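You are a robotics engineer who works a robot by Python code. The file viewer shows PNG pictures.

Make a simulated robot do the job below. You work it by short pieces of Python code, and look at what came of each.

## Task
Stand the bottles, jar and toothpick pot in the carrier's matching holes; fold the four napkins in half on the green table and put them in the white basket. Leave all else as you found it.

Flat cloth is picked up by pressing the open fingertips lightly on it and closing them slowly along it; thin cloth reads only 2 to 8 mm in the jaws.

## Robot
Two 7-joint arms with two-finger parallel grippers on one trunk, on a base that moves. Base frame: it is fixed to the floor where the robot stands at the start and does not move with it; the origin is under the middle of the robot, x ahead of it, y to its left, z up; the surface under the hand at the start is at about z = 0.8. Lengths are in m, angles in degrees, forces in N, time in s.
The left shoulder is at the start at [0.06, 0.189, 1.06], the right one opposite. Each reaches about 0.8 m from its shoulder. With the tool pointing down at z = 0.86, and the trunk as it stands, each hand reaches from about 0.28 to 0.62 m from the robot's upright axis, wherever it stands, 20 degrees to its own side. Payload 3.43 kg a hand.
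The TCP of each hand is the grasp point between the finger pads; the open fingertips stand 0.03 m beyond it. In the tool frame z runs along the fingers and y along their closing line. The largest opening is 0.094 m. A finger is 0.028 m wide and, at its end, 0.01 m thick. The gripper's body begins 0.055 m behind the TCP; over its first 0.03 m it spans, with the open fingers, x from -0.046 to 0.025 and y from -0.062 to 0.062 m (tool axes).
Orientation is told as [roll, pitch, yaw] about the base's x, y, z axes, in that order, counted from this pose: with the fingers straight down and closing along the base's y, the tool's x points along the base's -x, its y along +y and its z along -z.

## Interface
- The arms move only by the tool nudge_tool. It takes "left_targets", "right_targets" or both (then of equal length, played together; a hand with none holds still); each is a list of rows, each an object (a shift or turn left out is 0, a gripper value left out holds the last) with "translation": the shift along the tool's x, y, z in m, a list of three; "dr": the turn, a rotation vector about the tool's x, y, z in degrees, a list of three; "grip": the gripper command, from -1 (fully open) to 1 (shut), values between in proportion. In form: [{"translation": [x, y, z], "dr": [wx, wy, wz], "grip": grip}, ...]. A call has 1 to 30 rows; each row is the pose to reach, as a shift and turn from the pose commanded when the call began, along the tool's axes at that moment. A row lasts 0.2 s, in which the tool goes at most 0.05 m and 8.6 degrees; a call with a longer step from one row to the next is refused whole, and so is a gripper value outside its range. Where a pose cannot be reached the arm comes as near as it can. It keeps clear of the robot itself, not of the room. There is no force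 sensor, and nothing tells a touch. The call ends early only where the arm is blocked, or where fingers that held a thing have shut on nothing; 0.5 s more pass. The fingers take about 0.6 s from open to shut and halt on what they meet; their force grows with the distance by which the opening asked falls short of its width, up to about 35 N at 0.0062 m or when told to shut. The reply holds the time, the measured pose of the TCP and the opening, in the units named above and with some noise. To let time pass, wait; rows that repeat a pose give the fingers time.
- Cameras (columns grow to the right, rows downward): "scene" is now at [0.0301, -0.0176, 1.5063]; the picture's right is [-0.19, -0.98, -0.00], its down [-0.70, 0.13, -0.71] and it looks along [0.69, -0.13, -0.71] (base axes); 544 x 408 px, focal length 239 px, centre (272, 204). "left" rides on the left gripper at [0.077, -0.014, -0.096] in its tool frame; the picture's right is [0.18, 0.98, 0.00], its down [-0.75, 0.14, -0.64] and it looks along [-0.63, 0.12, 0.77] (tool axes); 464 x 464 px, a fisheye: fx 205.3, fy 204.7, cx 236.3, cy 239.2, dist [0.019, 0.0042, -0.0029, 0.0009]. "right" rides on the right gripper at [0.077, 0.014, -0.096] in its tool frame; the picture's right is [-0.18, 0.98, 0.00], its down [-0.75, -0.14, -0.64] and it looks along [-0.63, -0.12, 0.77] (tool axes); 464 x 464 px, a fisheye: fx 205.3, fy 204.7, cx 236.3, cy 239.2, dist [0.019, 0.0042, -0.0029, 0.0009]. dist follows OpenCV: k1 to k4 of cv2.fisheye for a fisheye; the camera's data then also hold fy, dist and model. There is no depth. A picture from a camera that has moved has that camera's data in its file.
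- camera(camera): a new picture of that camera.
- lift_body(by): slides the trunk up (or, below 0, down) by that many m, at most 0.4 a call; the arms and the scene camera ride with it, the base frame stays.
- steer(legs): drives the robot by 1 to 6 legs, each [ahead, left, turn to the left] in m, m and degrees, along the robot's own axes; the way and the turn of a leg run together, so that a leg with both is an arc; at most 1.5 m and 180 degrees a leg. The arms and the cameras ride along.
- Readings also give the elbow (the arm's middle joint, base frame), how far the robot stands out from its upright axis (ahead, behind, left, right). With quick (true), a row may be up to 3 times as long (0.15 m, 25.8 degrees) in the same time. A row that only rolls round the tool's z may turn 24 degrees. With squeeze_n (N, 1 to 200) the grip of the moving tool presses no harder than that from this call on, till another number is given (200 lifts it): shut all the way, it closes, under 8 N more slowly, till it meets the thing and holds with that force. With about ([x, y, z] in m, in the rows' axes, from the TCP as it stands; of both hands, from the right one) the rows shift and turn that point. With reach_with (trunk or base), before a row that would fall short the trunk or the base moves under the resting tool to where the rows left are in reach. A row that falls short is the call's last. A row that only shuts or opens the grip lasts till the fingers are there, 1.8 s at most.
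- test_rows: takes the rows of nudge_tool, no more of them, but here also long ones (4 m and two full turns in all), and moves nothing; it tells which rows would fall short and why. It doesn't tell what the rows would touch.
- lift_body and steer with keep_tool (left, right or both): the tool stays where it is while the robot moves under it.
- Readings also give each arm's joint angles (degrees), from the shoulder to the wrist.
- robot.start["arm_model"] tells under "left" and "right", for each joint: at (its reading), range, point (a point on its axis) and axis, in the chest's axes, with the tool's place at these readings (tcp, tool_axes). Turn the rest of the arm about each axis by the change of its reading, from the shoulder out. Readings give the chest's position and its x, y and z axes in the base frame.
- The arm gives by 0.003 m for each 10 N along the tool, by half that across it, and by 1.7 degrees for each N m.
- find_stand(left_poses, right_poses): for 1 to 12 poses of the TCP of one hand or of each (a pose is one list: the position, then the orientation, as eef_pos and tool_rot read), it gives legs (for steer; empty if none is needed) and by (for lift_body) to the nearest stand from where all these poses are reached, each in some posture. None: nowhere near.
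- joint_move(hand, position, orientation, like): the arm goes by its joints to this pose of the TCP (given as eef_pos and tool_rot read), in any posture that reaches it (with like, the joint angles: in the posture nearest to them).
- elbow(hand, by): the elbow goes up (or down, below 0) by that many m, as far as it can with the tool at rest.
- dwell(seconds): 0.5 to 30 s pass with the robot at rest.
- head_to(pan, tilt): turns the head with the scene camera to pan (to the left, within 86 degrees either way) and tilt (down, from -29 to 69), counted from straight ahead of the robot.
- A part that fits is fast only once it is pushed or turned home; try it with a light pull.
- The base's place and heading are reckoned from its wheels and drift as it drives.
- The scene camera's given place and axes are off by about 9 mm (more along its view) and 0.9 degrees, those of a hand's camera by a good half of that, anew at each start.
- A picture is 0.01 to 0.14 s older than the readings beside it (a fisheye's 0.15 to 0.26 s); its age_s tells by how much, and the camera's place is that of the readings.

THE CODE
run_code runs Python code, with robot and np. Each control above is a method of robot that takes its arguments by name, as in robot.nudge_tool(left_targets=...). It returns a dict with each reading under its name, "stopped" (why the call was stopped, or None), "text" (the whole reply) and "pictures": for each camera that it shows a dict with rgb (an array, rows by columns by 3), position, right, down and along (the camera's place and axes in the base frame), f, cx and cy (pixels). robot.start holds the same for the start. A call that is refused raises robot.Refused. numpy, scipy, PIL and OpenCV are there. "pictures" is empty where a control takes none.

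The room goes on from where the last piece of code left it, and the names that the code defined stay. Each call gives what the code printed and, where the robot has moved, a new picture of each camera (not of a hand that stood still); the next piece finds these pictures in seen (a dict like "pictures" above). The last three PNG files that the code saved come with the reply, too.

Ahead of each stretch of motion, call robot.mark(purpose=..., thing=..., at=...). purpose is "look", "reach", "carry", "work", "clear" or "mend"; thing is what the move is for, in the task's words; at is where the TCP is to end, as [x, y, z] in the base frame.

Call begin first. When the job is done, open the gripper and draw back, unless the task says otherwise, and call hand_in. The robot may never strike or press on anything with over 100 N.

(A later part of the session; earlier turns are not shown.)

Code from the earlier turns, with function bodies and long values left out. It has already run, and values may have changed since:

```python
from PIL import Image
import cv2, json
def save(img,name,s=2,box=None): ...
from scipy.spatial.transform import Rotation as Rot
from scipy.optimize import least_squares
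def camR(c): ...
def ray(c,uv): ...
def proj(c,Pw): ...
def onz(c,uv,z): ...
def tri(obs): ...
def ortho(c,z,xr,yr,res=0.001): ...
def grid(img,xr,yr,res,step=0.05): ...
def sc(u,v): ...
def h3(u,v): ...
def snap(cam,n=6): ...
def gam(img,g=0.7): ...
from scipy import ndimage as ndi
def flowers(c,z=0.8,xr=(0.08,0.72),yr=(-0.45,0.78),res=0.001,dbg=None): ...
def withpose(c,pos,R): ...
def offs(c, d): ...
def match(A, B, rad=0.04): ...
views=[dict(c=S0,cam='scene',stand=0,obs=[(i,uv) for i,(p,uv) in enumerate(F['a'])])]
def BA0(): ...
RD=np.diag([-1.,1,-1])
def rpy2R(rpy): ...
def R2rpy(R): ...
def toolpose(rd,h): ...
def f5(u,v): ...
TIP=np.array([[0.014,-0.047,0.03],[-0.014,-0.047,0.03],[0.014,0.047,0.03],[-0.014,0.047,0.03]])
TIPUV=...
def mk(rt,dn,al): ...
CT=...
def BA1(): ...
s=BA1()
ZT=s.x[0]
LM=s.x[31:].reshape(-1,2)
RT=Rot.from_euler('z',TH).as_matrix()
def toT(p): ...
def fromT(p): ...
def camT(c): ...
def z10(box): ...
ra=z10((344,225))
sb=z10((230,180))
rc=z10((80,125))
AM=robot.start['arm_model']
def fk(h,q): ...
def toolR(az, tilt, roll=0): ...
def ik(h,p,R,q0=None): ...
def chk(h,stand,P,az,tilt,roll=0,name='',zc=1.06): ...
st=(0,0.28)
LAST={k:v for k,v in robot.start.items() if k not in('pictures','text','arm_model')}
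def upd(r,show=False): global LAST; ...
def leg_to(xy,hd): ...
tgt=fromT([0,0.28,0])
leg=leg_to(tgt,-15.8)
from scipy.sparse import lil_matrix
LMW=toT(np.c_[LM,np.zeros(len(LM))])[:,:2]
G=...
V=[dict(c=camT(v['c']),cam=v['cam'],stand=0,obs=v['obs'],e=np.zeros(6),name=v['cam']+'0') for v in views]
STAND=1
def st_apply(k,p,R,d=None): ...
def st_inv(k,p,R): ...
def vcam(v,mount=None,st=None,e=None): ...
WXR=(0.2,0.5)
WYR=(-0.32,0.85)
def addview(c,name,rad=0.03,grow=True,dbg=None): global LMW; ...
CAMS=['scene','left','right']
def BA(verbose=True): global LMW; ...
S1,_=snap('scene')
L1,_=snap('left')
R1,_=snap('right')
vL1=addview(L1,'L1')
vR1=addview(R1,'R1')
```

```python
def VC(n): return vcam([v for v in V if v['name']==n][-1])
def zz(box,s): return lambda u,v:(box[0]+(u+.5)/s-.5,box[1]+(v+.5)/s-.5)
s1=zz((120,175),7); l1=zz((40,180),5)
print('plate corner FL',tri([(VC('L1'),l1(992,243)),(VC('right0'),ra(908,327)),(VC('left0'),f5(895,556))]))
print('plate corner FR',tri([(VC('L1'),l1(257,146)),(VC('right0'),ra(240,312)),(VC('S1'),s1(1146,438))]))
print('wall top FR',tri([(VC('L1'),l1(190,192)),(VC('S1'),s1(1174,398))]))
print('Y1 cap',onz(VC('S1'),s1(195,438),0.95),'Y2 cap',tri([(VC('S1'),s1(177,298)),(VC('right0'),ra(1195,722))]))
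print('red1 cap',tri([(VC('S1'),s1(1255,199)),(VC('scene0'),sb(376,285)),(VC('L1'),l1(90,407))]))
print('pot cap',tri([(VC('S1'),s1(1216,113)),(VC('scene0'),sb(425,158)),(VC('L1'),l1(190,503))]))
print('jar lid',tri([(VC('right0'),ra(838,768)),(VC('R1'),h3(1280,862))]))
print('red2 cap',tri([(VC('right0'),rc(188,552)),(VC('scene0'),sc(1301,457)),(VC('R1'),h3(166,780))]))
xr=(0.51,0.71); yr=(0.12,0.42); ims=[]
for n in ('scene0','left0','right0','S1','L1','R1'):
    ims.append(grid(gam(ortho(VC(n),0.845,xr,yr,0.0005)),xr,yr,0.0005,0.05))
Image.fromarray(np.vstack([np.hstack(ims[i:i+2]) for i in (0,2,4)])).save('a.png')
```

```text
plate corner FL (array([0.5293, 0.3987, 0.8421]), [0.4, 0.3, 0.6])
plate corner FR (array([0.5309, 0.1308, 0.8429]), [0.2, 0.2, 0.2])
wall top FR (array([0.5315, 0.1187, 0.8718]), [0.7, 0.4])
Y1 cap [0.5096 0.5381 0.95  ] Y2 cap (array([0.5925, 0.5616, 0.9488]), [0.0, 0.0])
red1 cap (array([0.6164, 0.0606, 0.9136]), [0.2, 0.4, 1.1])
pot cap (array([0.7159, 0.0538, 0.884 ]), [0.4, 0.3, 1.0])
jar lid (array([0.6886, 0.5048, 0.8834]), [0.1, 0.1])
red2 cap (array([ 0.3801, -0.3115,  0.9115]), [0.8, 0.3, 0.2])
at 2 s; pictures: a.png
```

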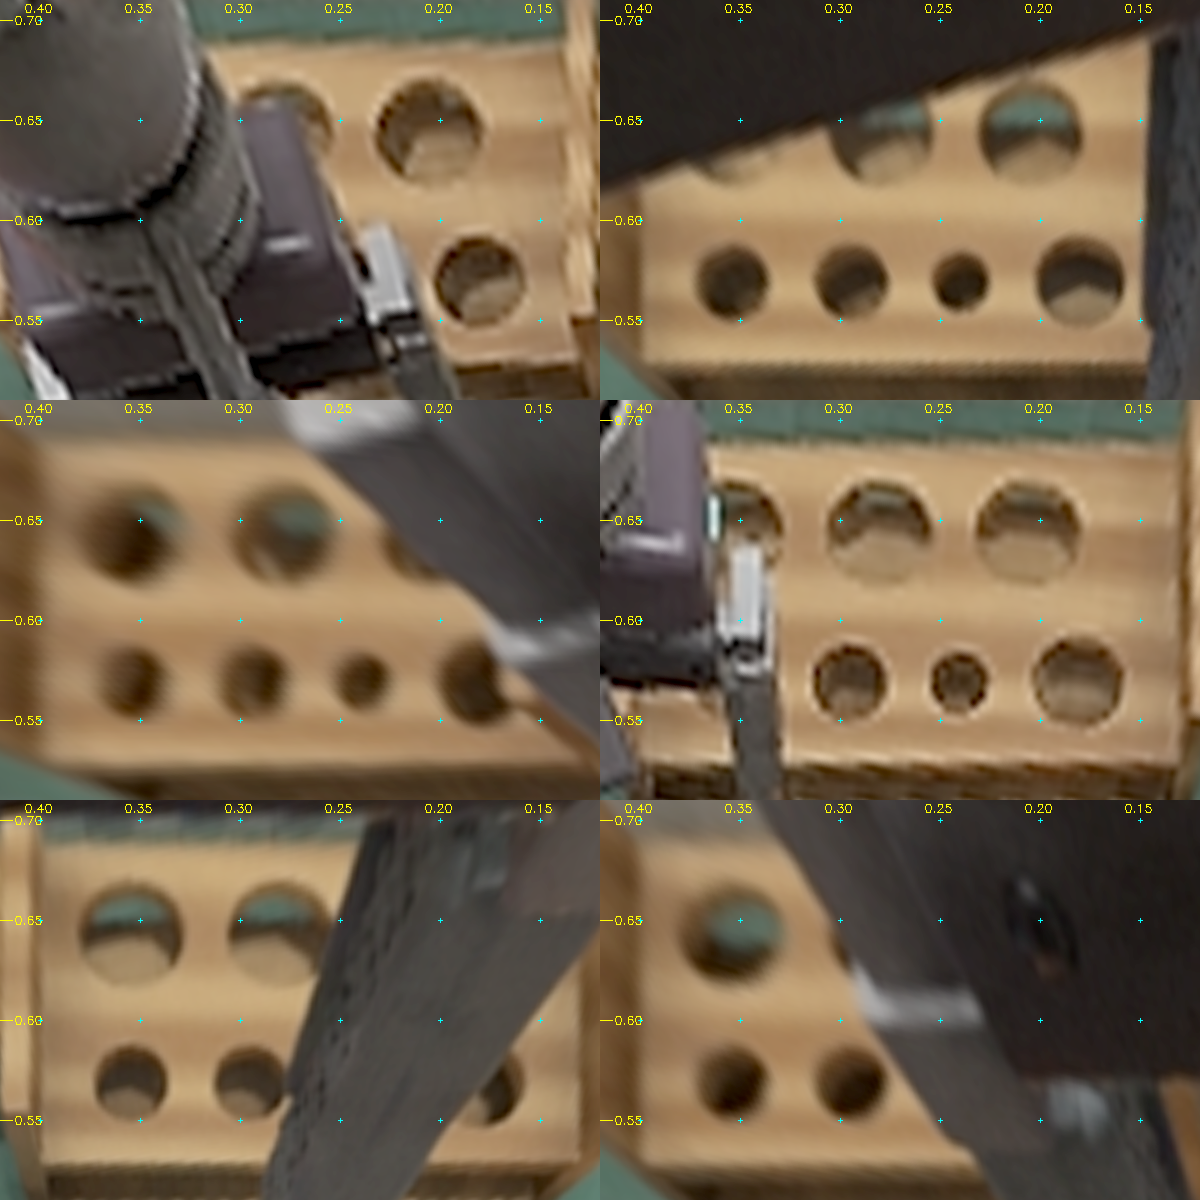

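```python
from scipy.spatial.transform import Slerp
KERR={'left':np.zeros(3),'right':np.zeros(3)}; RERR={'left':np.eye(3),'right':np.eye(3)}
GRIP={'left':-1.,'right':-1.}
def g_of(w): return float(np.clip(1-2*w/0.094,-1,1))
def nowW(h,raw=False):
    p,R=toolpose(LAST,h); p,R=st_apply(STAND,toT(p),RT.T@R)
    return (p,R) if raw else (p+KERR[h],RERR[h]@R)
def truetool(v):
    c=vcam(v); m=offs(CT[v['cam']],G['mount'][v['cam']]); R=camR(c)@camR(m).T; return c['position']-R@m['position'],R
def toldtool(v):
    p,R=st_apply(v['stand'],v['c']['position'],camR(v['c'])); m=CT[v['cam']]; R=R@camR(m).T; return p-R@m['position'],R
def seterr(v):
    (a,A),(b,B)=truetool(v),toldtool(v); h=v['cam']; KERR[h]=a-b; RERR[h]=A@B.T
    print(h,'true',a,'err mm',(a-b)*1000,'deg',np.degrees(Rot.from_matrix(RERR[h]).as_rotvec()))
def dense(p0,R0,g0,wps,blend=0.03):
    # wps: dict(p,R,g,v,b). returns dense samples of pos, rot, grip, speed
    K=[dict(p=np.array(p0),R=R0,g=g0,v=wps[0].get('v',0.035))]
    for w in wps: K.append(dict(p=np.array(w.get('p',K[-1]['p']),float),R=w.get('R',K[-1]['R']),g=w.get('g',K[-1]['g']),v=w.get('v',0.035),b=w.get('b',blend)))
    n=len(K)-1; m=100; t=np.linspace(0,n,n*m+1); i=np.minimum(t.astype(int),n-1); f=t-i
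    Pp=np.array([k['p'] for k in K]); pos=Pp[i]+(Pp[i+1]-Pp[i])*f[:,None]
    Ls=np.linalg.norm(np.diff(Pp,axis=0),axis=1)
    for j in range(1,n):
        b=min(K[j]['b'],Ls[j-1]*.5,Ls[j]*.5)
        if b<1e-4: continue
        a0=j-b/Ls[j-1]; a1=j+b/Ls[j]; A=Pp[j]+(Pp[j-1]-Pp[j])*b/Ls[j-1]; B=Pp[j]+(Pp[j+1]-Pp[j])*b/Ls[j]
        sel=(t>=a0)&(t<=a1); s=np.where(t[sel]<j,.5*(t[sel]-a0)/(j-a0),.5+.5*(t[sel]-j)/(a1-j))[:,None]
        pos[sel]=(1-s)**2*A+2*s*(1-s)*Pp[j]+s**2*B
    rot=Slerp(np.arange(n+1),Rot.from_matrix([k['R'] for k in K]))
    gs=np.interp(t,np.arange(n+1),[k['g'] for k in K]); vs=np.array([k['v'] for k in K])[i+1]
    return t,pos,rot,gs,vs
def plan(h,wps,blend=0.03,wmax=6.0,N=None,start=None):
    p0,R0=nowW(h) if start is None else start[:2]; t,pos,rot,gs,vs=dense(p0,R0,GRIP[h] if start is None else start[2],wps,blend); rr=rot(t)
    dt=np.maximum(np.linalg.norm(np.diff(pos,axis=0),axis=1)/vs[1:],np.degrees((rr[1:]*rr[:-1].inv()).magnitude())/wmax)
    dt=np.maximum(dt,np.abs(np.diff(gs))/0.6)+1e-9
    c=np.r_[0,np.cumsum(dt)]; T=c[-1]
    if N is None: N=max(2,int(np.ceil(T+1.0)))
    w=np.ones(N); w[0]=.55; w[-1]=.45; u=np.cumsum(w)/w.sum()*T; tt=np.clip(np.interp(u,c,t),0,t[-1])
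    return [(np.array([np.interp(a,t,pos[:,k]) for k in range(3)]),rot(a).as_matrix(),float(np.interp(a,t,gs))) for a in tt]
def torows(h,seq,ref=None):
    p0,R0=nowW(h) if ref is None else ref
    return [dict(translation=[float(a) for a in R0.T@(p-p0)],dr=[float(a) for a in np.degrees(Rot.from_matrix(R0.T@R).as_rotvec())],grip=float(np.clip(g,-1,1))) for p,R,g in seq]
def state(h):
    p,R=nowW(h); z=R[:,2]
    print(h,'W',p,'tilt %.1f az %.1f'%(np.degrees(np.arccos(-z[2])),np.degrees(np.arctan2(z[1],z[0]))),'w',LAST[h+'_width'],'q',LAST[h+'_joint angles'],'zc',LAST['chest position'][2])
def play(seqs,test=False,refs={},**kw):
    n=max(len(s) for s in seqs.values()); seqs={h:s+[s[-1]]*(n-len(s)) for h,s in seqs.items()}
    for a in range(0,n,30):
        args={h+'_targets':torows(h,s[a:a+30],refs.get(h) if a==0 else s[a-1][:2]) for h,s in seqs.items()}
        if test: print(n,robot.test_rows(**args)['text']); return
        r=upd(robot.nudge_tool(**args,**kw))
        for h,s in seqs.items(): GRIP[h]=s[min(a+29,n-1)][2]
        if r.get('stopped'): print(r['text']); break
    for h in seqs: state(h)
    return r
def go(h,wps,test=False,blend=0.03,**kw): return play({h:plan(h,wps,blend)},test,**kw)
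def mark(purpose,thing,p): robot.mark(purpose=purpose,thing=thing,at=[float(a) for a in fromT(st_inv(STAND,np.array(p,float),np.eye(3))[0])])
HOLE=dict(F1=(0.5685,0.3545),F2=(0.569,0.2945),F3=(0.569,0.240),F4=(0.5695,0.180),B1=(0.643,0.3545),B2=(0.6435,0.280),B3=(0.644,0.2055))
OBJ=dict(Y1=(0.510,0.538),Y2=(0.5925,0.5616),Y3=(0.68,0.63),jar=(0.6886,0.5048),red1=(0.6164,0.0606),pot=(0.716,0.0538),red2=(0.380,-0.3115))
seterr(vL1); seterr(vR1)
Rg=toolR(8,30); pg=np.r_[OBJ['Y1'],0.905]; pre=pg-Rg[:,2]*0.085
wp=[dict(p=pre,R=Rg,g=g_of(0.08))]
go('left',wp,test=True)
mark('reach','yellow bottle',pg)
r=go('left',wp)
```

```text
left true [0.3999 0.3733 1.0252] err mm [1.0206 0.0838 0.217 ] deg [ 0.0973 -0.1275  0.1662]
right true [0.3191 0.0248 1.004 ] err mm [-1.3346 -0.0312 -0.5045] deg [ 0.2179 -0.0471 -0.0337]
7 every row is in reach
left W [0.4675 0.5314 0.9794] tilt 29.9 az 8.4 w 0.0801 q [8.2, 6.2, 18.5, 116.8, 1.0, 8.8, -1.3] zc 1.0594
at 5 s; pictures: scene, left
```

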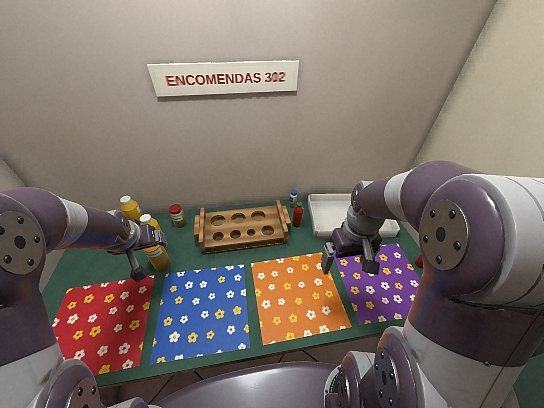

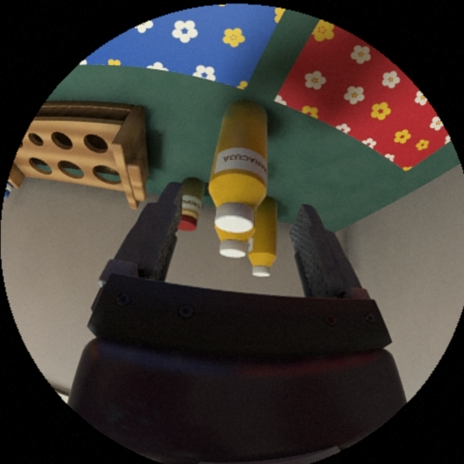

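```python
def look(cam,name,ba=True,n=5):
    c,_=snap(cam,n); v=addview(c,name,rad=0.012)
    if ba: BA()
    if cam!='scene' and ba: seterr(v)
    return v
vS2=look('scene','S2',False); vL2=look('left','L2')
def side(c,xy,half=0.045,zr=(0.785,0.97),res=0.00025,prof=None,g=0.7):
    d=np.array(xy)-c['position'][:2]; d/=np.linalg.norm(d); rt=np.array([d[1],-d[0],0])
    ss=np.arange(-half,half,res); zs=np.arange(zr[1],zr[0],-res); Sg,Z=np.meshgrid(ss,zs)
    Pw=np.r_[xy,0]+Sg[...,None]*rt+Z[...,None]*np.array([0,0,1.]); uv=proj(c,Pw).astype(np.float32)
    im=gam(cv2.remap(c['rgb'],uv[...,0],uv[...,1],cv2.INTER_CUBIC),g).copy()
    if prof:
        a=np.linspace(0,2*np.pi,60)
        for r_,z in prof:
            Q=np.c_[xy[0]+r_*np.cos(a),xy[1]+r_*np.sin(a),np.full(60,z)]; D=Q-c['position']; t=((np.array(xy)-c['position'][:2])@d)/(D[:,:2]@d); Q=c['position']+D*t[:,None]
            for q in Q: cv2.circle(im,(int(round(((q-np.r_[xy,0])@rt+half)/res)),int(round((zr[1]-q[2])/res))),1,(0,255,255),-1)
    for s_ in np.arange(-0.04,0.041,0.01): cv2.line(im,(int(round((s_+half)/res)),0),(int(round((s_+half)/res)),8),(255,255,255),1)
    return im
PY=[(0.0225,0.80),(0.0225,0.918),(0.014,0.949)]
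ims=[side(VC(n),OBJ[o],prof=PY) for n,o in (('L2','Y1'),('S1','Y1'),('S1','Y2'),('L2','Y3'),('S2','Y3'))]
Image.fromarray(np.hstack(ims)).save('a.png')
PJ=[(0.019,0.80),(0.019,0.865),(0.017,0.883)]
ims=[side(VC(n),OBJ['jar'],prof=PJ,zr=(0.785,0.91)) for n in ('L2','S2','L1','R1')]
Image.fromarray(np.hstack(ims)).save('b.png')
save(gam(vL2['c']['rgb'])[::-1,::-1],'c.png',3)
```

```text
S2 flowers 63 used 63
L2 flowers 8 used 8
z 0.8017 +- 0.0017 rms 0.46 stands {0: array([0., 0., 0.]), 1: array([-0.0026, -0.0007,  0.0083])}
left true [0.4655 0.5323 0.9781] err mm [-0.7811  0.5448 -1.1896] deg [0.0965 0.0034 0.0874]
at 5 s; pictures: a.png, b.png, c.png
```

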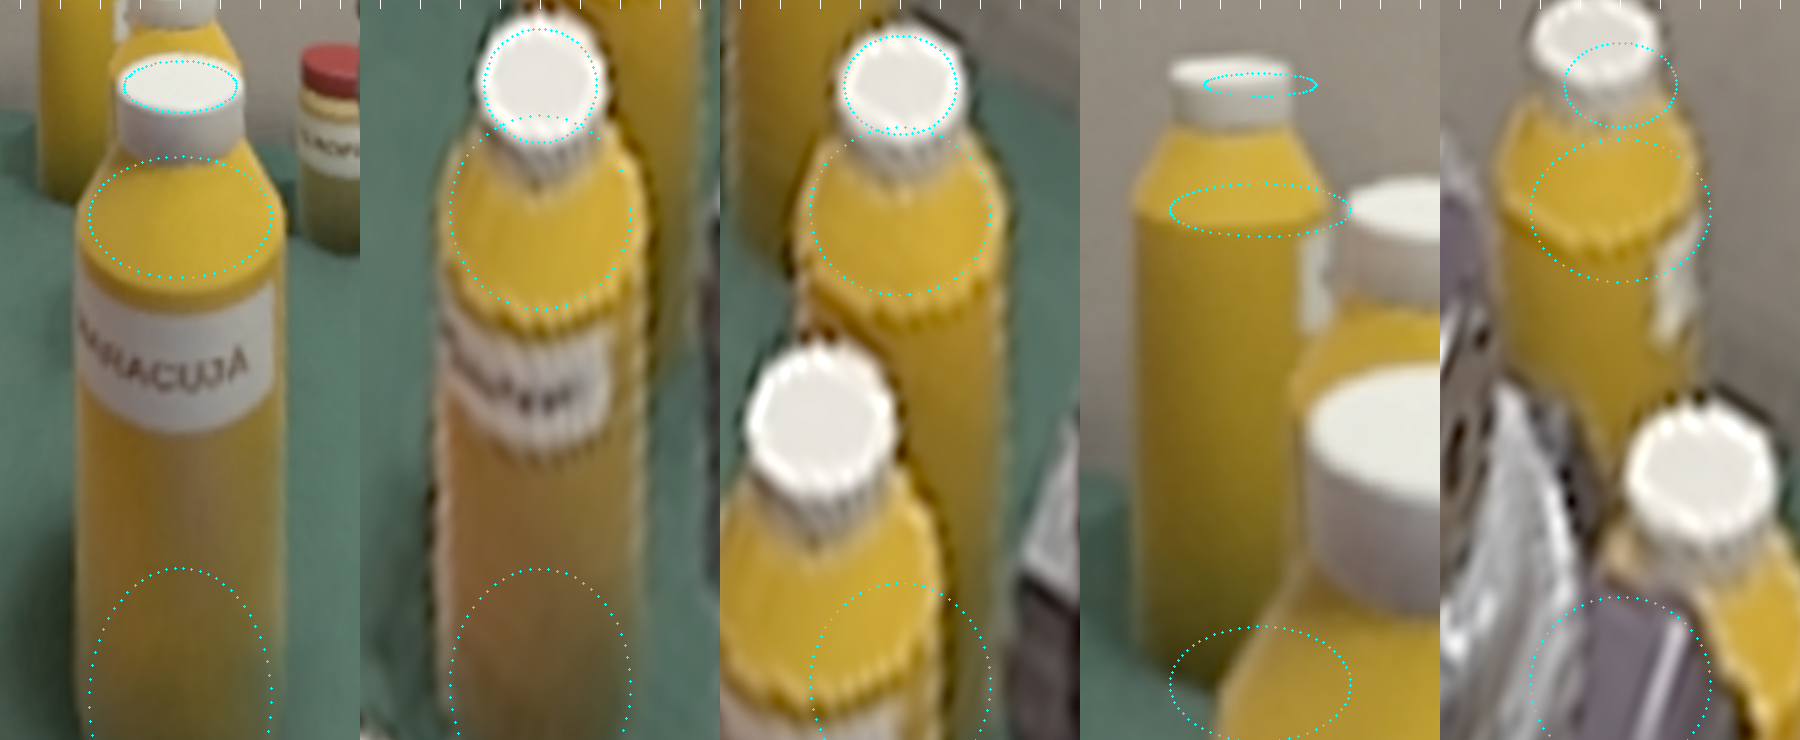

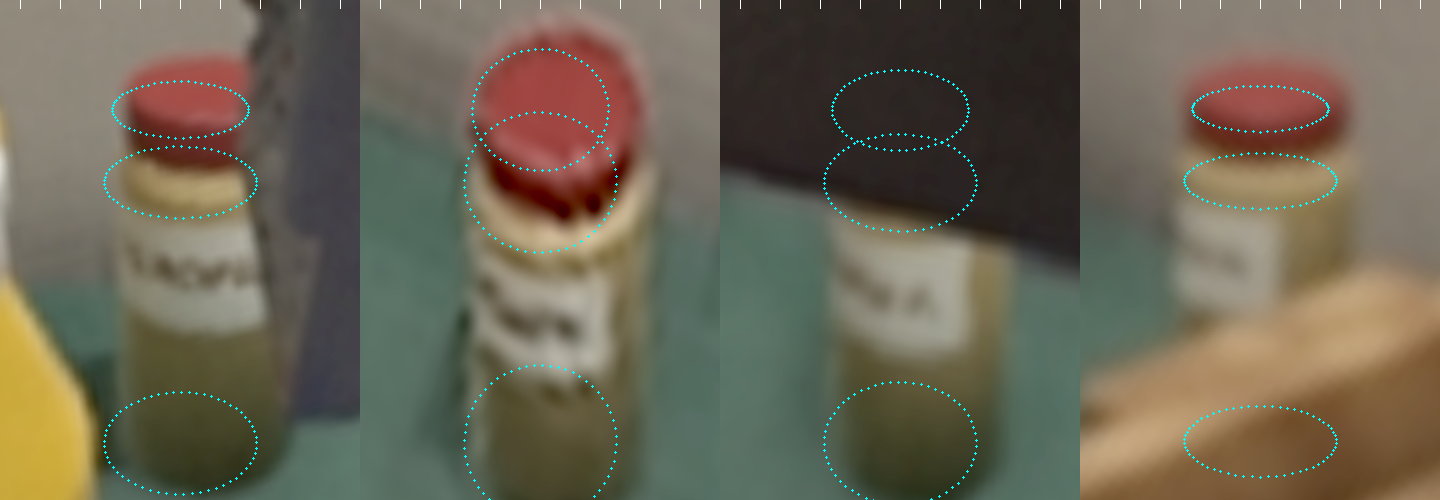

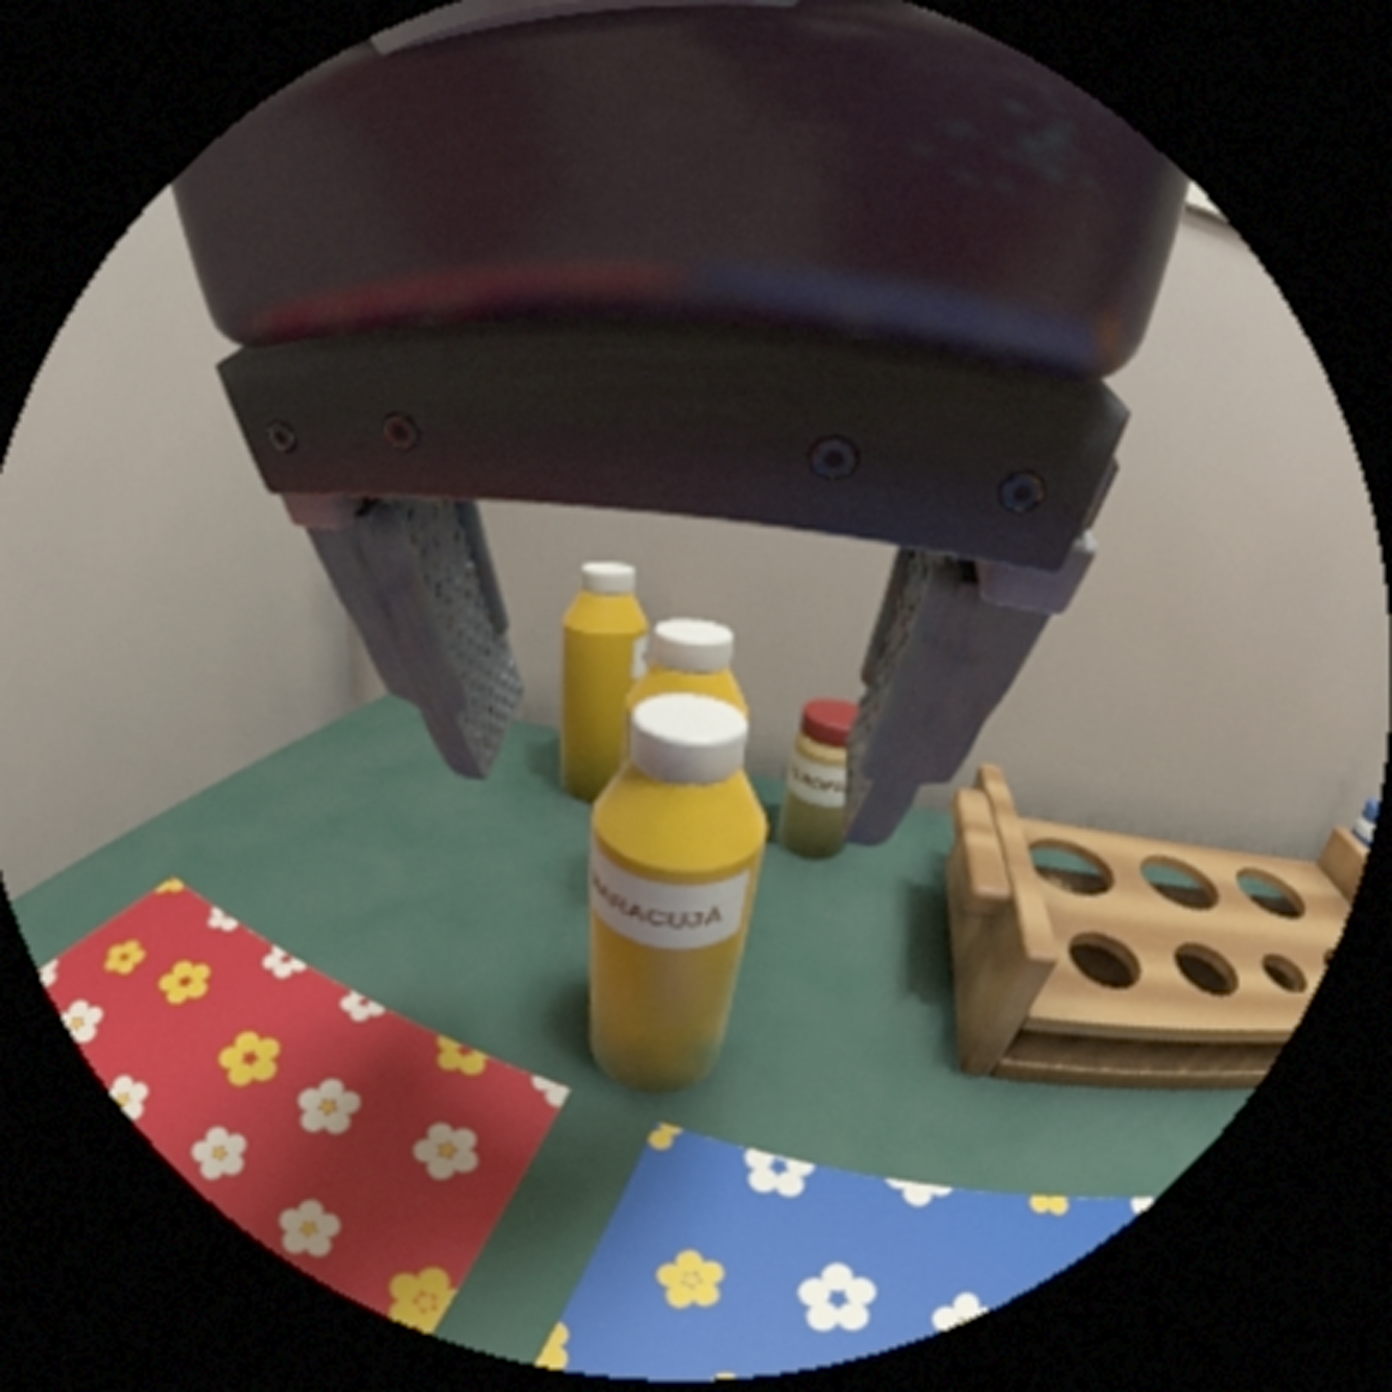

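```python
def samp(c,Pw):
    uv=proj(c,Pw).astype(np.float32); sh=uv.shape[:-1]; uv=uv.reshape(-1,sh[-1],2)
    return cv2.remap(c['rgb'].astype(np.float32),uv[...,0],uv[...,1],cv2.INTER_CUBIC).reshape(*sh,3)
def rim(c,xy,r0,z,w=0.005):
    a=np.linspace(0,2*np.pi,72,endpoint=False); rs=np.arange(r0-w,r0+w,0.0001)
    Pw=np.stack([xy[0]+np.cos(a)[:,None]*rs,xy[1]+np.sin(a)[:,None]*rs,np.full((72,len(rs)),z)],-1)
    I=samp(c,Pw); L=I[...,0]*.5+I[...,1]*.5; g=ndi.gaussian_filter1d(L,3,axis=1,order=1); out=[]
    for k in range(72):
        j=np.argmax(g[k]); 
        col=I[k,-1]
        if 5<j<len(rs)-5 and (L[k,-8:].mean()-L[k].min())>18 and col[0]>col[2]*1.3 and col[0]>80:
            out.append(proj(c,Pw[k,j]))
    return out
def fithole(name,xy,r0,names,z=0.8445,freez=True,it=2):
    for _ in range(it):
        obs=[(VC(n),rim(VC(n),xy,r0,z)) for n in names]
        rays=[(c['position'],np.array([ray(c,uv) for uv in o])) for c,o in obs if len(o)>20]
        def res(x):
            r=[]
            for p,d in rays:
                q=p+d*((x[3]-p[2])/d[:,2])[:,None]; r.append((np.hypot(q[:,0]-x[0],q[:,1]-x[1])-x[2])/0.0004)
            return np.concatenate(r+[[(x[3]-z)/(0.005 if freez else 1e-6)]])
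        s=least_squares(res,[xy[0],xy[1],r0,z],loss='cauchy',x_scale=0.001); xy=s.x[:2]; r0=s.x[2]; z=s.x[3]
    print(name,names,[len(o) for c,o in obs],'c',xy,'d %.4f z %.4f'%(2*r0,z),'med res %.2f mm'%(np.median(np.abs(s.fun))*0.4)); return s.x
HD=dict(F1=.018,F2=.018,F3=.014,F4=.022,B1=.026,B2=.026,B3=.026)
for k,ns in dict(F1=['left0','L1','L2','S2'],F2=['left0','L1','L2','S2'],F3=['left0','L2','S2'],F4=['left0','S2','scene0'],B1=['L1','L2','S2'],B2=['L1','L2','S2'],B3=['left0','L2','S2']).items():
    fithole(k,HOLE[k],HD[k],ns)
for k in ('B1','F1'):
    for n in ('L1','L2','S2'): fithole(k,HOLE[k],HD[k],[n],freez=False)
xr=(0.51,0.71); yr=(0.12,0.42)
Image.fromarray(np.vstack([grid(gam(ortho(VC(n),0.8445,xr,yr,0.00025)),xr,yr,0.00025,0.05) for n in ('L2','S2')])).save('a.png')
Image.fromarray(np.hstack([side(VC('L2'),OBJ['Y1'],zr=(0.75,0.97),prof=[(0.025,0.8005),(0.025,0.916),(0.015,0.949)],g=0.5),side(VC('L2'),(0.53,0.33),half=0.08,zr=(0.75,0.97),g=0.5)])).save('b.png')
```

```text
F1 ['left0', 'L1', 'L2', 'S2'] [72, 72, 72, 72] c [0.5693 0.3539] d 0.0375 z 0.8450 med res 0.32 mm
F2 ['left0', 'L1', 'L2', 'S2'] [72, 59, 72, 72] c [0.5694 0.2944] d 0.0374 z 0.8450 med res 0.38 mm
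F3 ['left0', 'L2', 'S2'] [72, 72, 72] c [0.5694 0.2399] d 0.0294 z 0.8451 med res 0.41 mm
F4 ['left0', 'S2', 'scene0'] [72, 72, 72] c [0.57   0.1802] d 0.0458 z 0.8446 med res 0.39 mm
B1 ['L1', 'L2', 'S2'] [72, 72, 69] c [0.6439 0.354 ] d 0.0535 z 0.8448 med res 0.43 mm
B2 ['L1', 'L2', 'S2'] [55, 72, 67] c [0.6438 0.2794] d 0.0534 z 0.8448 med res 0.52 mm
B3 ['left0', 'L2', 'S2'] [65, 72, 69] c [0.6439 0.2052] d 0.0531 z 0.8448 med res 0.58 mm
B1 ['L1'] [72] c [0.6438 0.3539] d 0.0534 z 0.8445 med res 0.47 mm
B1 ['L2'] [72] c [0.6443 0.3535] d 0.0533 z 0.8445 med res 0.52 mm
B1 ['S2'] [69] c [0.644  0.3544] d 0.0538 z 0.8445 med res 0.33 mm
F1 ['L1'] [72] c [0.5698 0.3538] d 0.0378 z 0.8445 med res 0.39 mm
F1 ['L2'] [72] c [0.5698 0.3534] d 0.0376 z 0.8445 med res 0.25 mm
F1 ['S2'] [72] c [0.5697 0.3542] d 0.0376 z 0.8445 med res 0.28 mm
at 5 s; pictures: a.png, b.png
```

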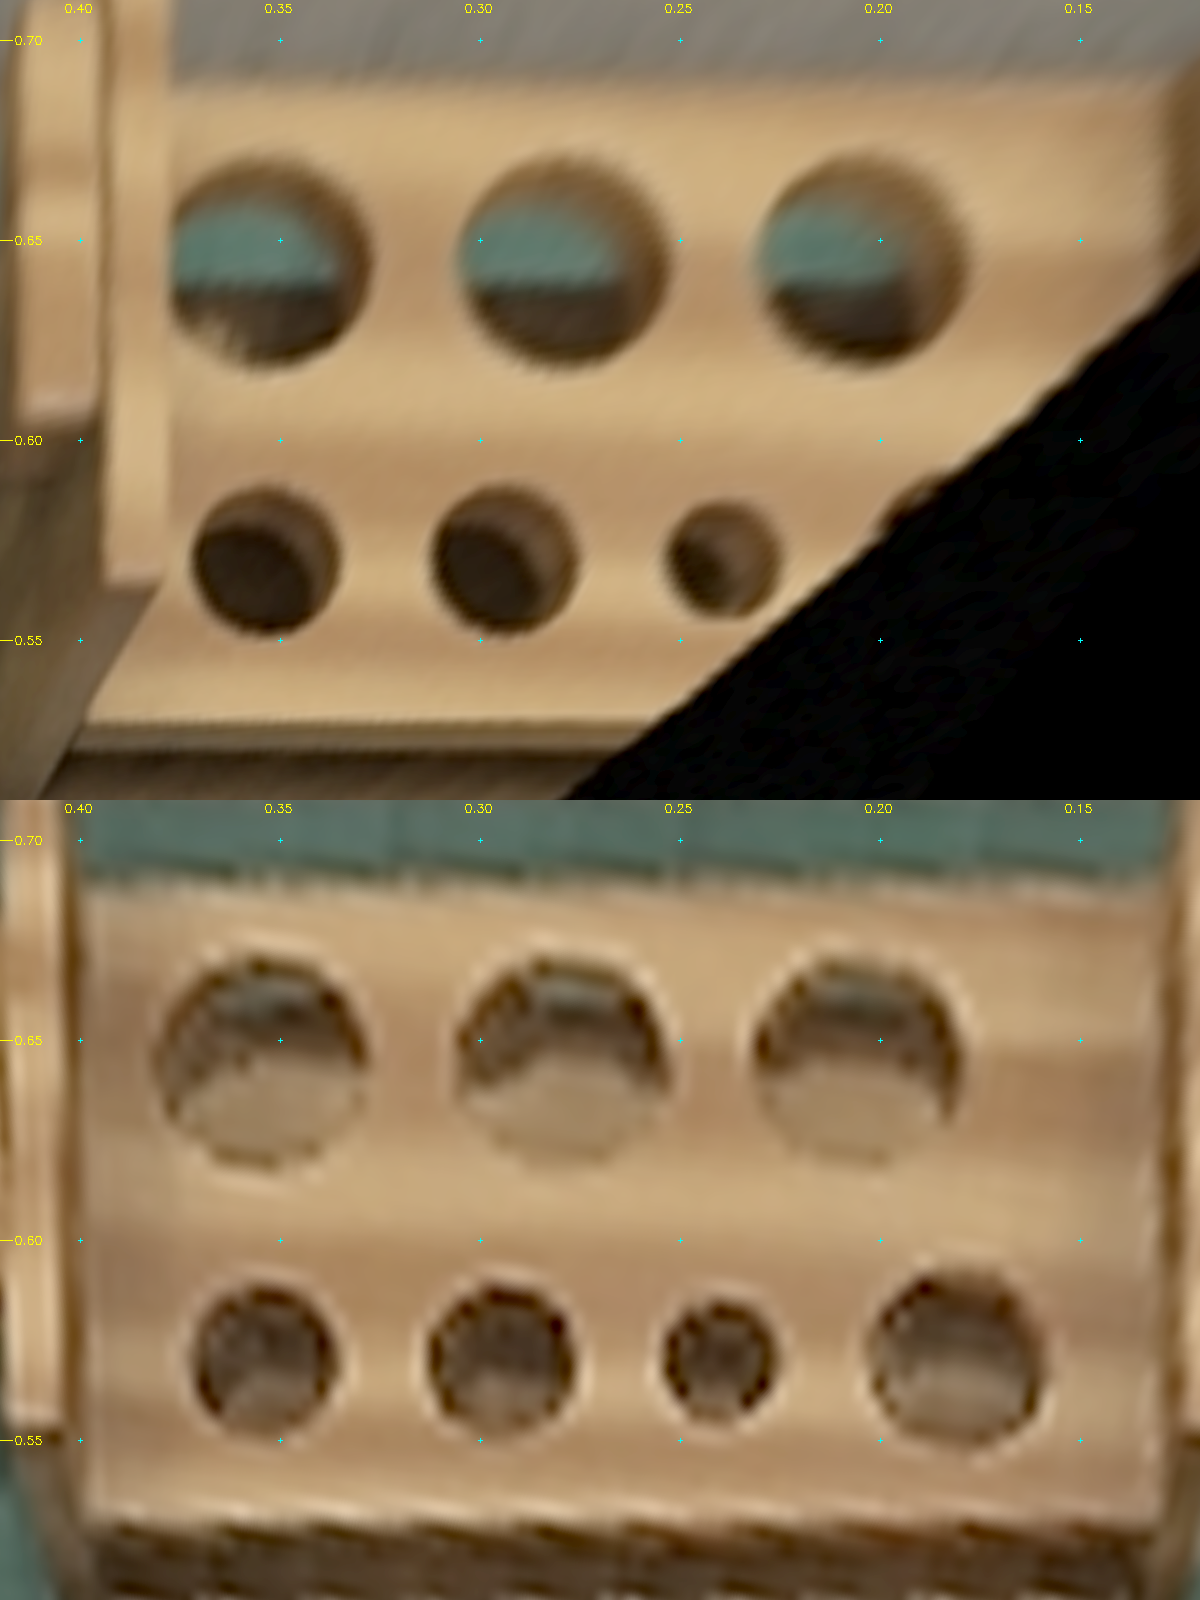

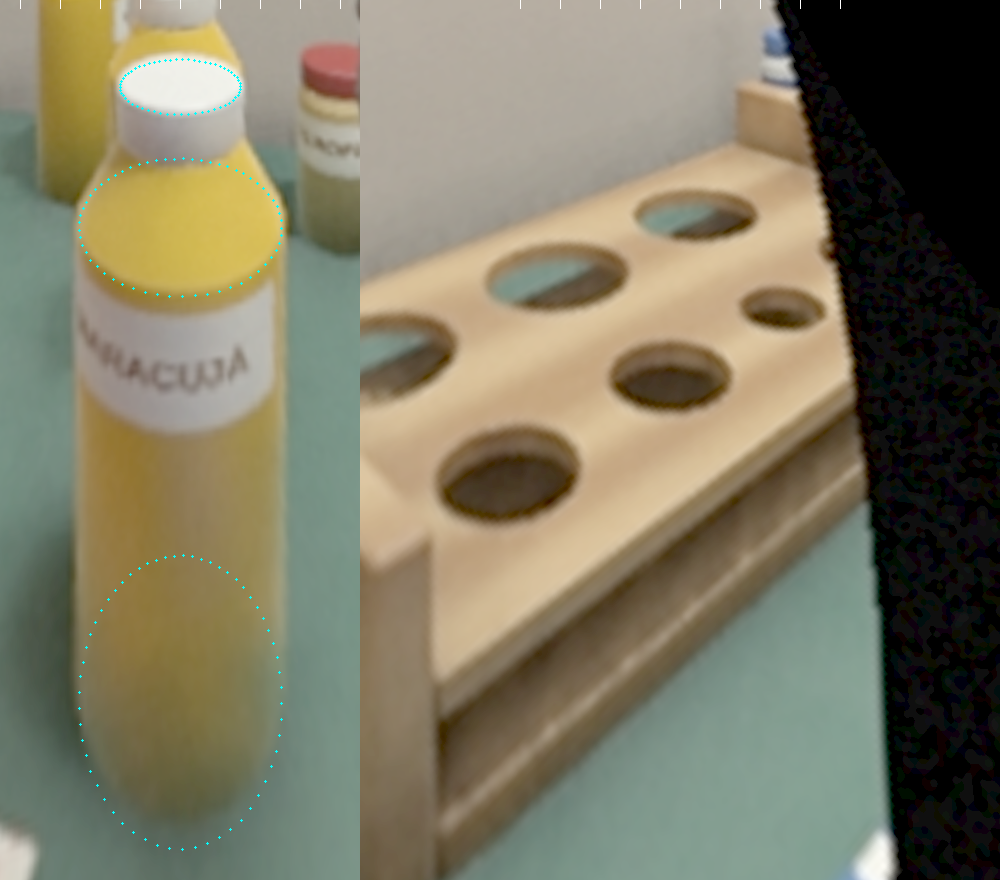

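```python
HOLE=dict(F1=(0.5694,0.3539),F2=(0.5695,0.2944),F3=(0.5695,0.2399),F4=(0.5697,0.1802),B1=(0.6439,0.354),B2=(0.6439,0.2795),B3=(0.644,0.2051)); ZP=0.845
def edges(c,xy,r,z0,z1,w=0.005):
    d=np.array(xy)-c['position'][:2]; D=np.linalg.norm(d); d/=D; rt=np.array([d[1],-d[0],0]); ra_=r/np.sqrt(1-(r/D)**2)
    out=[]
    for sg in (-1,1):
        ss=np.arange(-w,w,0.0001)+sg*ra_; zs=np.linspace(z0,z1,20); Sg,Z=np.meshgrid(ss,zs)
        I=samp(c,np.r_[xy,0]+Sg[...,None]*rt+Z[...,None]*np.array([0,0,1.])); I=(I/255).clip(0)**2.2
        g=np.linalg.norm(ndi.gaussian_filter1d(I.mean(0),4,axis=0,order=1),axis=1); g2=np.clip(g-0.5*g.max(),0,None)
        out.append((g2*ss).sum()/g2.sum())
    return out,D,d
def fitaxis(name,xy,r,obs):
    xy=np.array(xy,float)
    for it in range(3):
        A=[];b=[];txt=[]
        for n,z0,z1,sides in obs:
            c=VC(n); (l,rr),D,d=edges(c,xy,r,z0,z1); rt=np.array([d[1],-d[0]]); ra_=r/np.sqrt(1-(r/D)**2)
            o={'b':(l+rr)/2,'l':l+ra_,'r':rr-ra_}[sides]; w=1/(0.0003+0.0008*D)/(1 if sides=='b' else 2)
            A.append(rt*w); b.append(o*w); txt.append('%s az%.0f off %.1f d %.1f'%(n,np.degrees(np.arctan2(d[1],d[0])),o*1e3,(rr-l)*r/ra_*1e3))
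        A=np.array(A+[[100,0],[0,100]]); xy=xy+np.linalg.lstsq(A,np.array(b+[0,0]),rcond=None)[0]
    print(name,xy,'+-',np.sqrt(np.diag(np.linalg.inv(A.T@A)))*1e3,txt); return xy
OBJ['Y1']=fitaxis('Y1',OBJ['Y1'],0.025,[('L2',0.82,0.87,'b'),('S1',0.82,0.86,'b'),('scene0',0.82,0.86,'b'),('R1',0.815,0.84,'b')])
OBJ['jar']=fitaxis('jar',(0.689,0.501),0.021,[('L2',0.815,0.83,'b'),('S2',0.82,0.86,'b'),('L1',0.815,0.84,'b'),('R1',0.85,0.865,'b')])
OBJ['red1']=fitaxis('red1',OBJ['red1'],0.017,[('S2',0.82,0.87,'b'),('scene0',0.82,0.87,'b'),('L1',0.86,0.885,'b')])
OBJ['red2']=fitaxis('red2',OBJ['red2'],0.017,[('right0',0.82,0.88,'b'),('scene0',0.82,0.86,'b'),('R1',0.82,0.88,'b')])
OBJ['pot']=fitaxis('pot',OBJ['pot'],0.013,[('S2',0.83,0.865,'b'),('scene0',0.83,0.865,'b')])
def sidepx(c,xy,u,v,half=0.045,ztop=0.97,res=0.00025):
    d=np.array(xy)-c['position'][:2]; d/=np.linalg.norm(d); return proj(c,np.r_[np.array(xy)+(u*res-half)*np.array([d[1],-d[0]]),ztop-v*res])
print('Y3',tri([(VC('L2'),sidepx(VC('L2'),(0.68,0.63),151,71)),(VC('S2'),sidepx(VC('S2'),(0.68,0.63),155,36)),(VC('right0'),ra(1100,870))]))
c=VC('L2')
for nm,(u,v) in dict(top=(560,600),floor_top=(600,720),floor_bot=(600,752)).items():
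    d=ray(c,sidepx(c,(0.53,0.33),u-360,v,0.08)); print(nm,c['position']+d*(0.53-c['position'][0])/d[0])
```

```text
Y1 [0.5108 0.5382] +- [0.8858 0.5468] ['L2 az14 off 0.0 d 51.7', 'S1 az30 off -0.1 d 51.3', 'scene0 az49 off -0.0 d 51.4', 'R1 az61 off 0.1 d 50.4']
jar [0.685  0.4984] +- [1.1863 0.4967] ['L2 az-0 off 1.7 d 42.7', 'S2 az20 off -0.2 d 41.9', 'L1 az22 off 0.2 d 43.7', 'R1 az46 off -0.1 d 43.5']
red1 [0.6143 0.0607] +- [1.0301 0.6076] ['S2 az-20 off -0.6 d 33.9', 'scene0 az6 off 0.2 d 34.9', 'L1 az-46 off 0.3 d 34.7']
red2 [ 0.3816 -0.3164] +- [1.0516 1.6639] ['right0 az-60 off -0.5 d 36.4', 'scene0 az-42 off 1.8 d 29.5', 'R1 az-68 off 0.6 d 35.8']
pot [0.7132 0.0524] +- [2.935  0.6852] ['S2 az-18 off 0.0 d 22.8', 'scene0 az5 off -0.0 d 26.1']
Y3 (array([0.6907, 0.643 , 0.949 ]), [0.3, 0.2, 0.2])
top [0.53   0.3679 0.8424]
floor_top [0.53   0.3563 0.8079]
floor_bot [0.53   0.3563 0.8005]
at 5 s; pictures: none, as the robot has not moved
```

```python
def grip(h,g=1.0,n=15,**kw):
    r=upd(robot.nudge_tool(**{h+'_targets':[dict(grip=g)]},squeeze_n=n,**kw)); GRIP[h]=g; state(h); return r
OBJ['Y3']=np.array([0.6907,0.643])
Rg=toolR(8,30); pg=np.r_[OBJ['Y1'],0.905]
mark('reach','yellow bottle',pg)
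r=go('left',[dict(p=pg,R=Rg,g=g_of(0.07),v=0.022)])
r=grip('left',1.0,15)
vL3=look('left','L3')
Image.fromarray(np.hstack([side(VC('L3'),OBJ['Y1'],zr=(0.75,0.97),prof=[(0.025,0.8005),(0.0255,0.916),(0.015,0.949)],g=0.5)])).save('b.png')
save(gam(vL3['c']['rgb'])[::-1,::-1],'c.png',2)
```

```text
left W [0.5105 0.5379 0.9042] tilt 30.0 az 8.3 w 0.0708 q [8.2, 15.9, 30.5, 101.7, 6.3, 1.9, -6.5] zc 1.0576
left W [0.5109 0.5383 0.9043] tilt 30.0 az 8.2 w 0.0543 q [8.3, 15.6, 31.0, 101.2, 6.7, 2.1, -6.9] zc 1.0576
L3 flowers 1 used 0
z 0.8017 +- 0.0017 rms 0.46 stands {0: array([0., 0., 0.]), 1: array([-0.0026, -0.0007,  0.0083])}
left true [0.5113 0.5382 0.9057] err mm [0. 0. 0.] deg [ 0. -0.  0.]
at 8 s; pictures: scene, left, b.png, c.png
```

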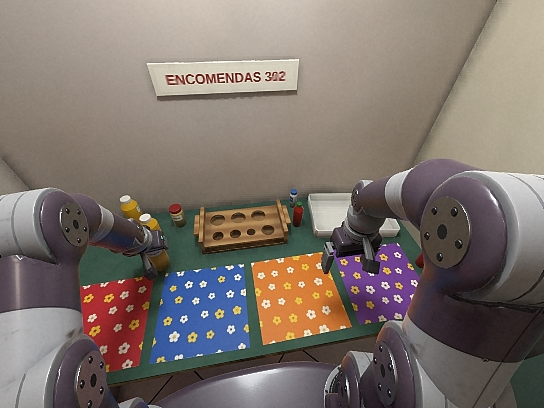

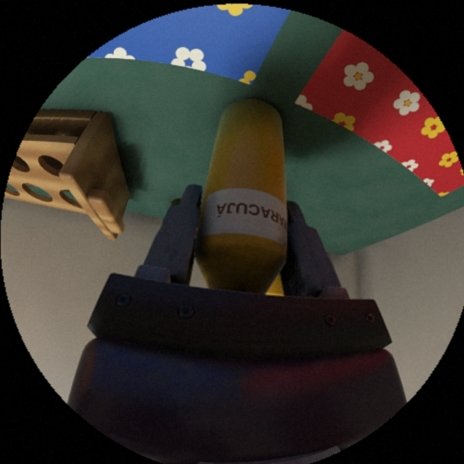

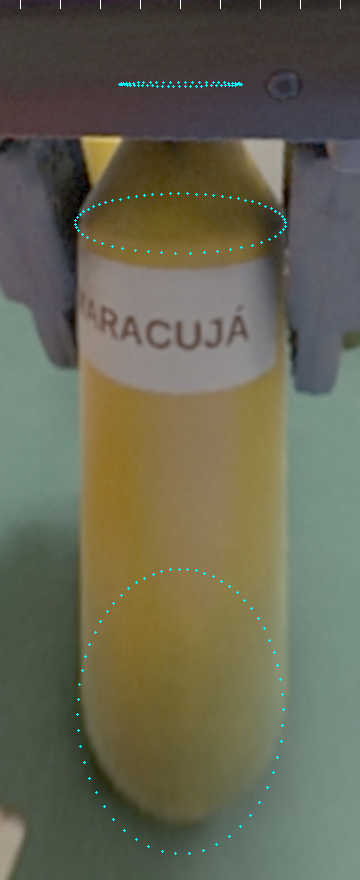

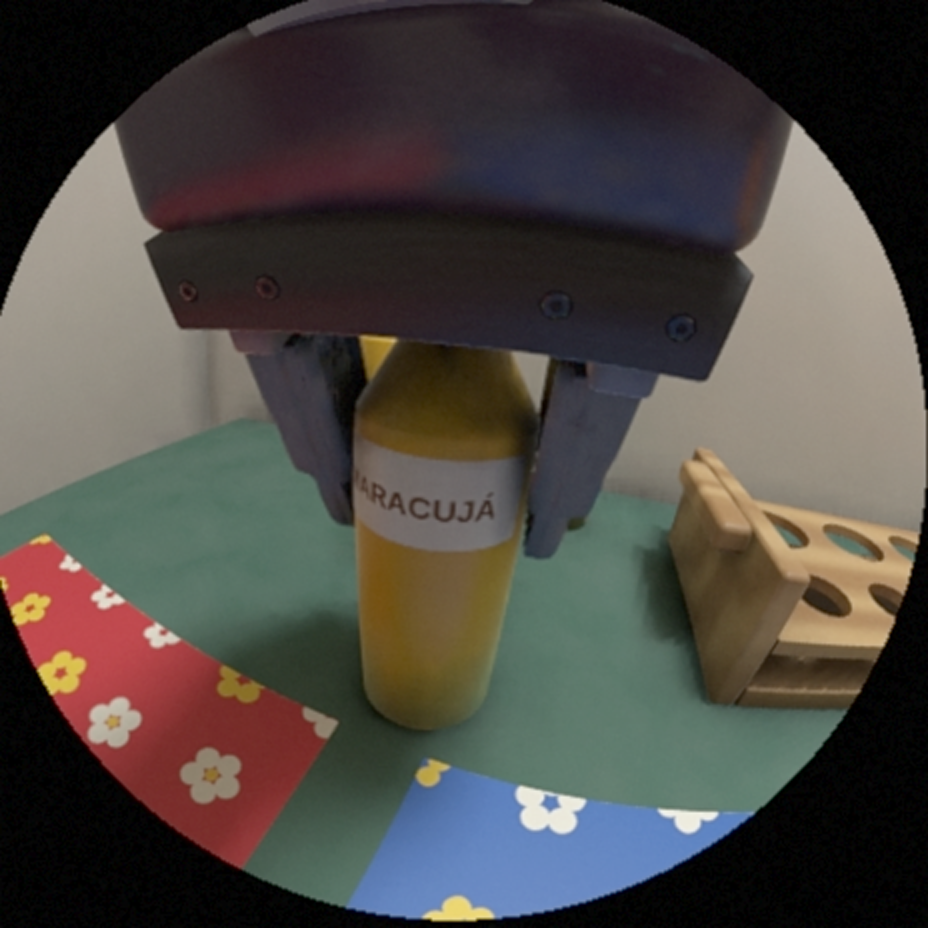

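```python
V.pop()
c,rs=snap('left'); print(rs[-1].keys())
ct=offs(CT['left'],G['mount']['left']); ct['rgb']=c['rgb']
s_=8; box=(160,160,330,310)
im=cv2.resize(gam(c['rgb'],0.45)[box[1]:box[3],box[0]:box[2]],None,fx=s_,fy=s_,interpolation=cv2.INTER_CUBIC)
for sy in (-1,1):
    q=[[0.014,sy*0.0257,z] for z in (-0.04,0.03)]+[[0.014,sy*0.034,0.03]]
    q=np.vstack([np.linspace(q[0],q[1],20),q[2]])
    for uv in (proj(ct,q)-box[:2]+.5)*s_-.5: cv2.circle(im,tuple(int(round(a)) for a in uv),1,(0,255,0),-1)
Image.fromarray(im).save('a.png')
print(np.abs(c['rgb'].astype(int)-vL3['c']['rgb']).mean())
```

```text
dict_keys(['stopped', 'text', 'taken', 'pictures'])
1.7513655618311534
at 8 s; pictures: a.png
```

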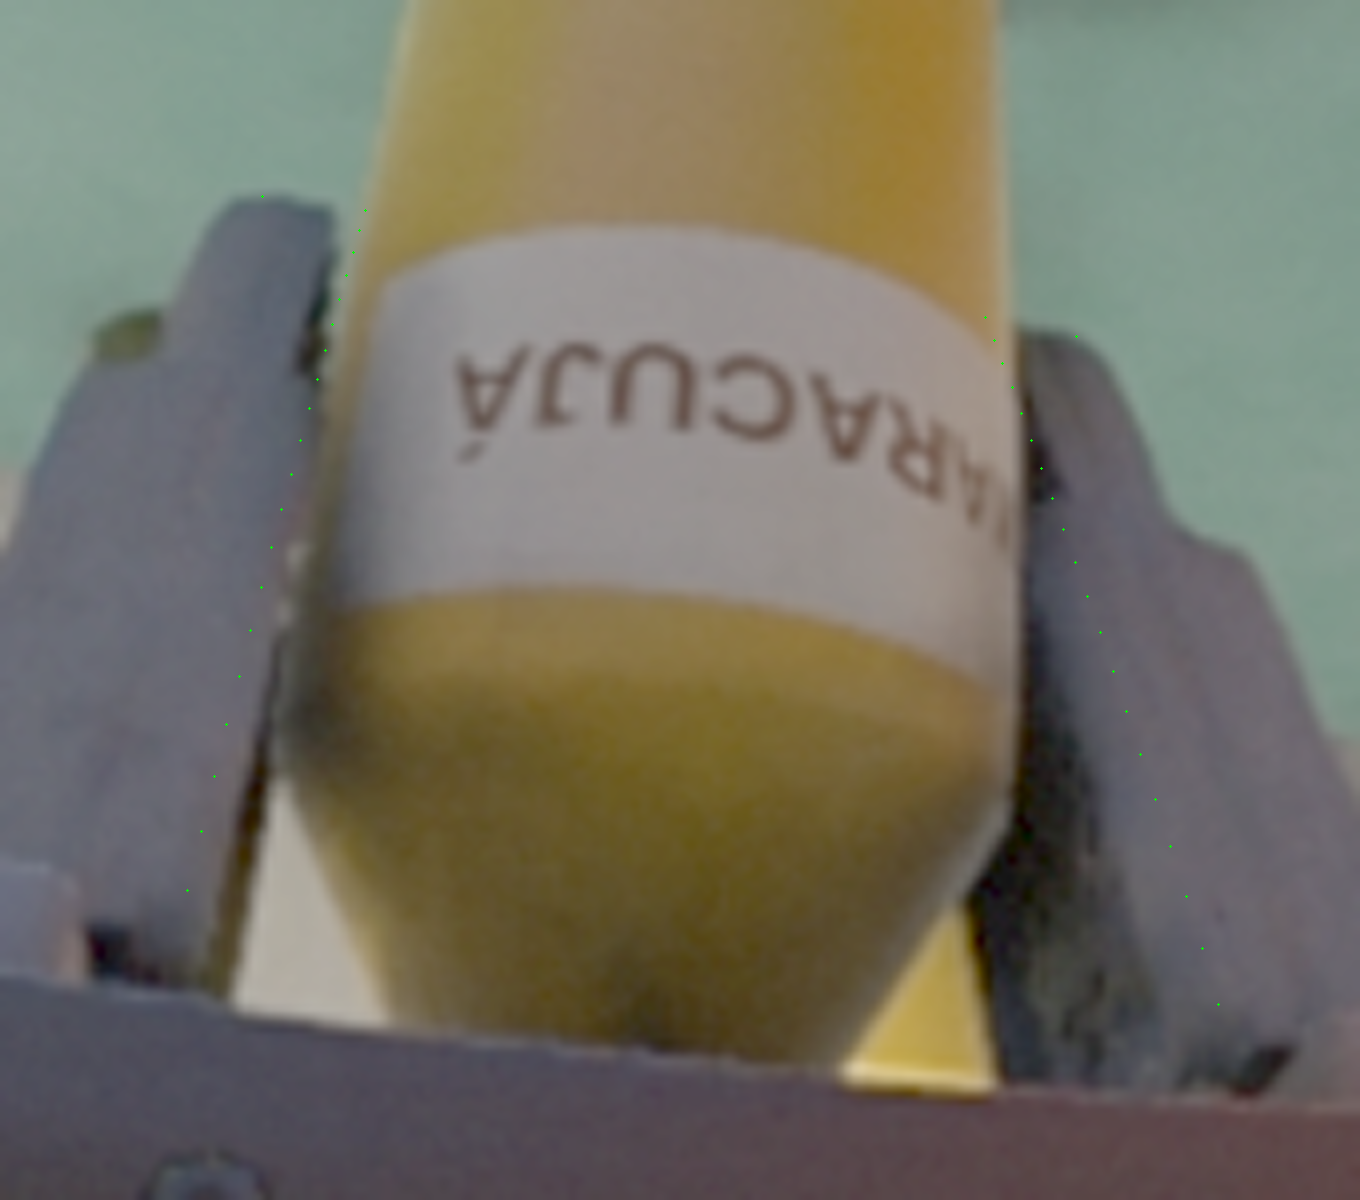

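```python
def fing(c,h,w,name,s_=6,box=(110,165,370,315)):
    ct=offs(CT[h],G['mount'][h])
    im=cv2.resize(gam(c['rgb'],0.45)[box[1]:box[3],box[0]:box[2]],None,fx=s_,fy=s_,interpolation=cv2.INTER_CUBIC)
    for sy in (-1,1):
        for x in (0.014,-0.014):
            q=np.linspace([x,sy*w/2,-0.04],[x,sy*w/2,0.03],15)
            for uv in (proj(ct,q)-box[:2]+.5)*s_-.5: cv2.circle(im,tuple(int(round(a)) for a in uv),2,(0,255,0) if x>0 else (255,0,0),-1)
    Image.fromarray(im).save(name)
fing(L1,'left',0.094,'a.png'); fing(vL2['c'],'left',0.0801,'b.png'); fing(R1,'right',0.094,'c.png')
```

```text
at 8 s; pictures: a.png, b.png, c.png
```

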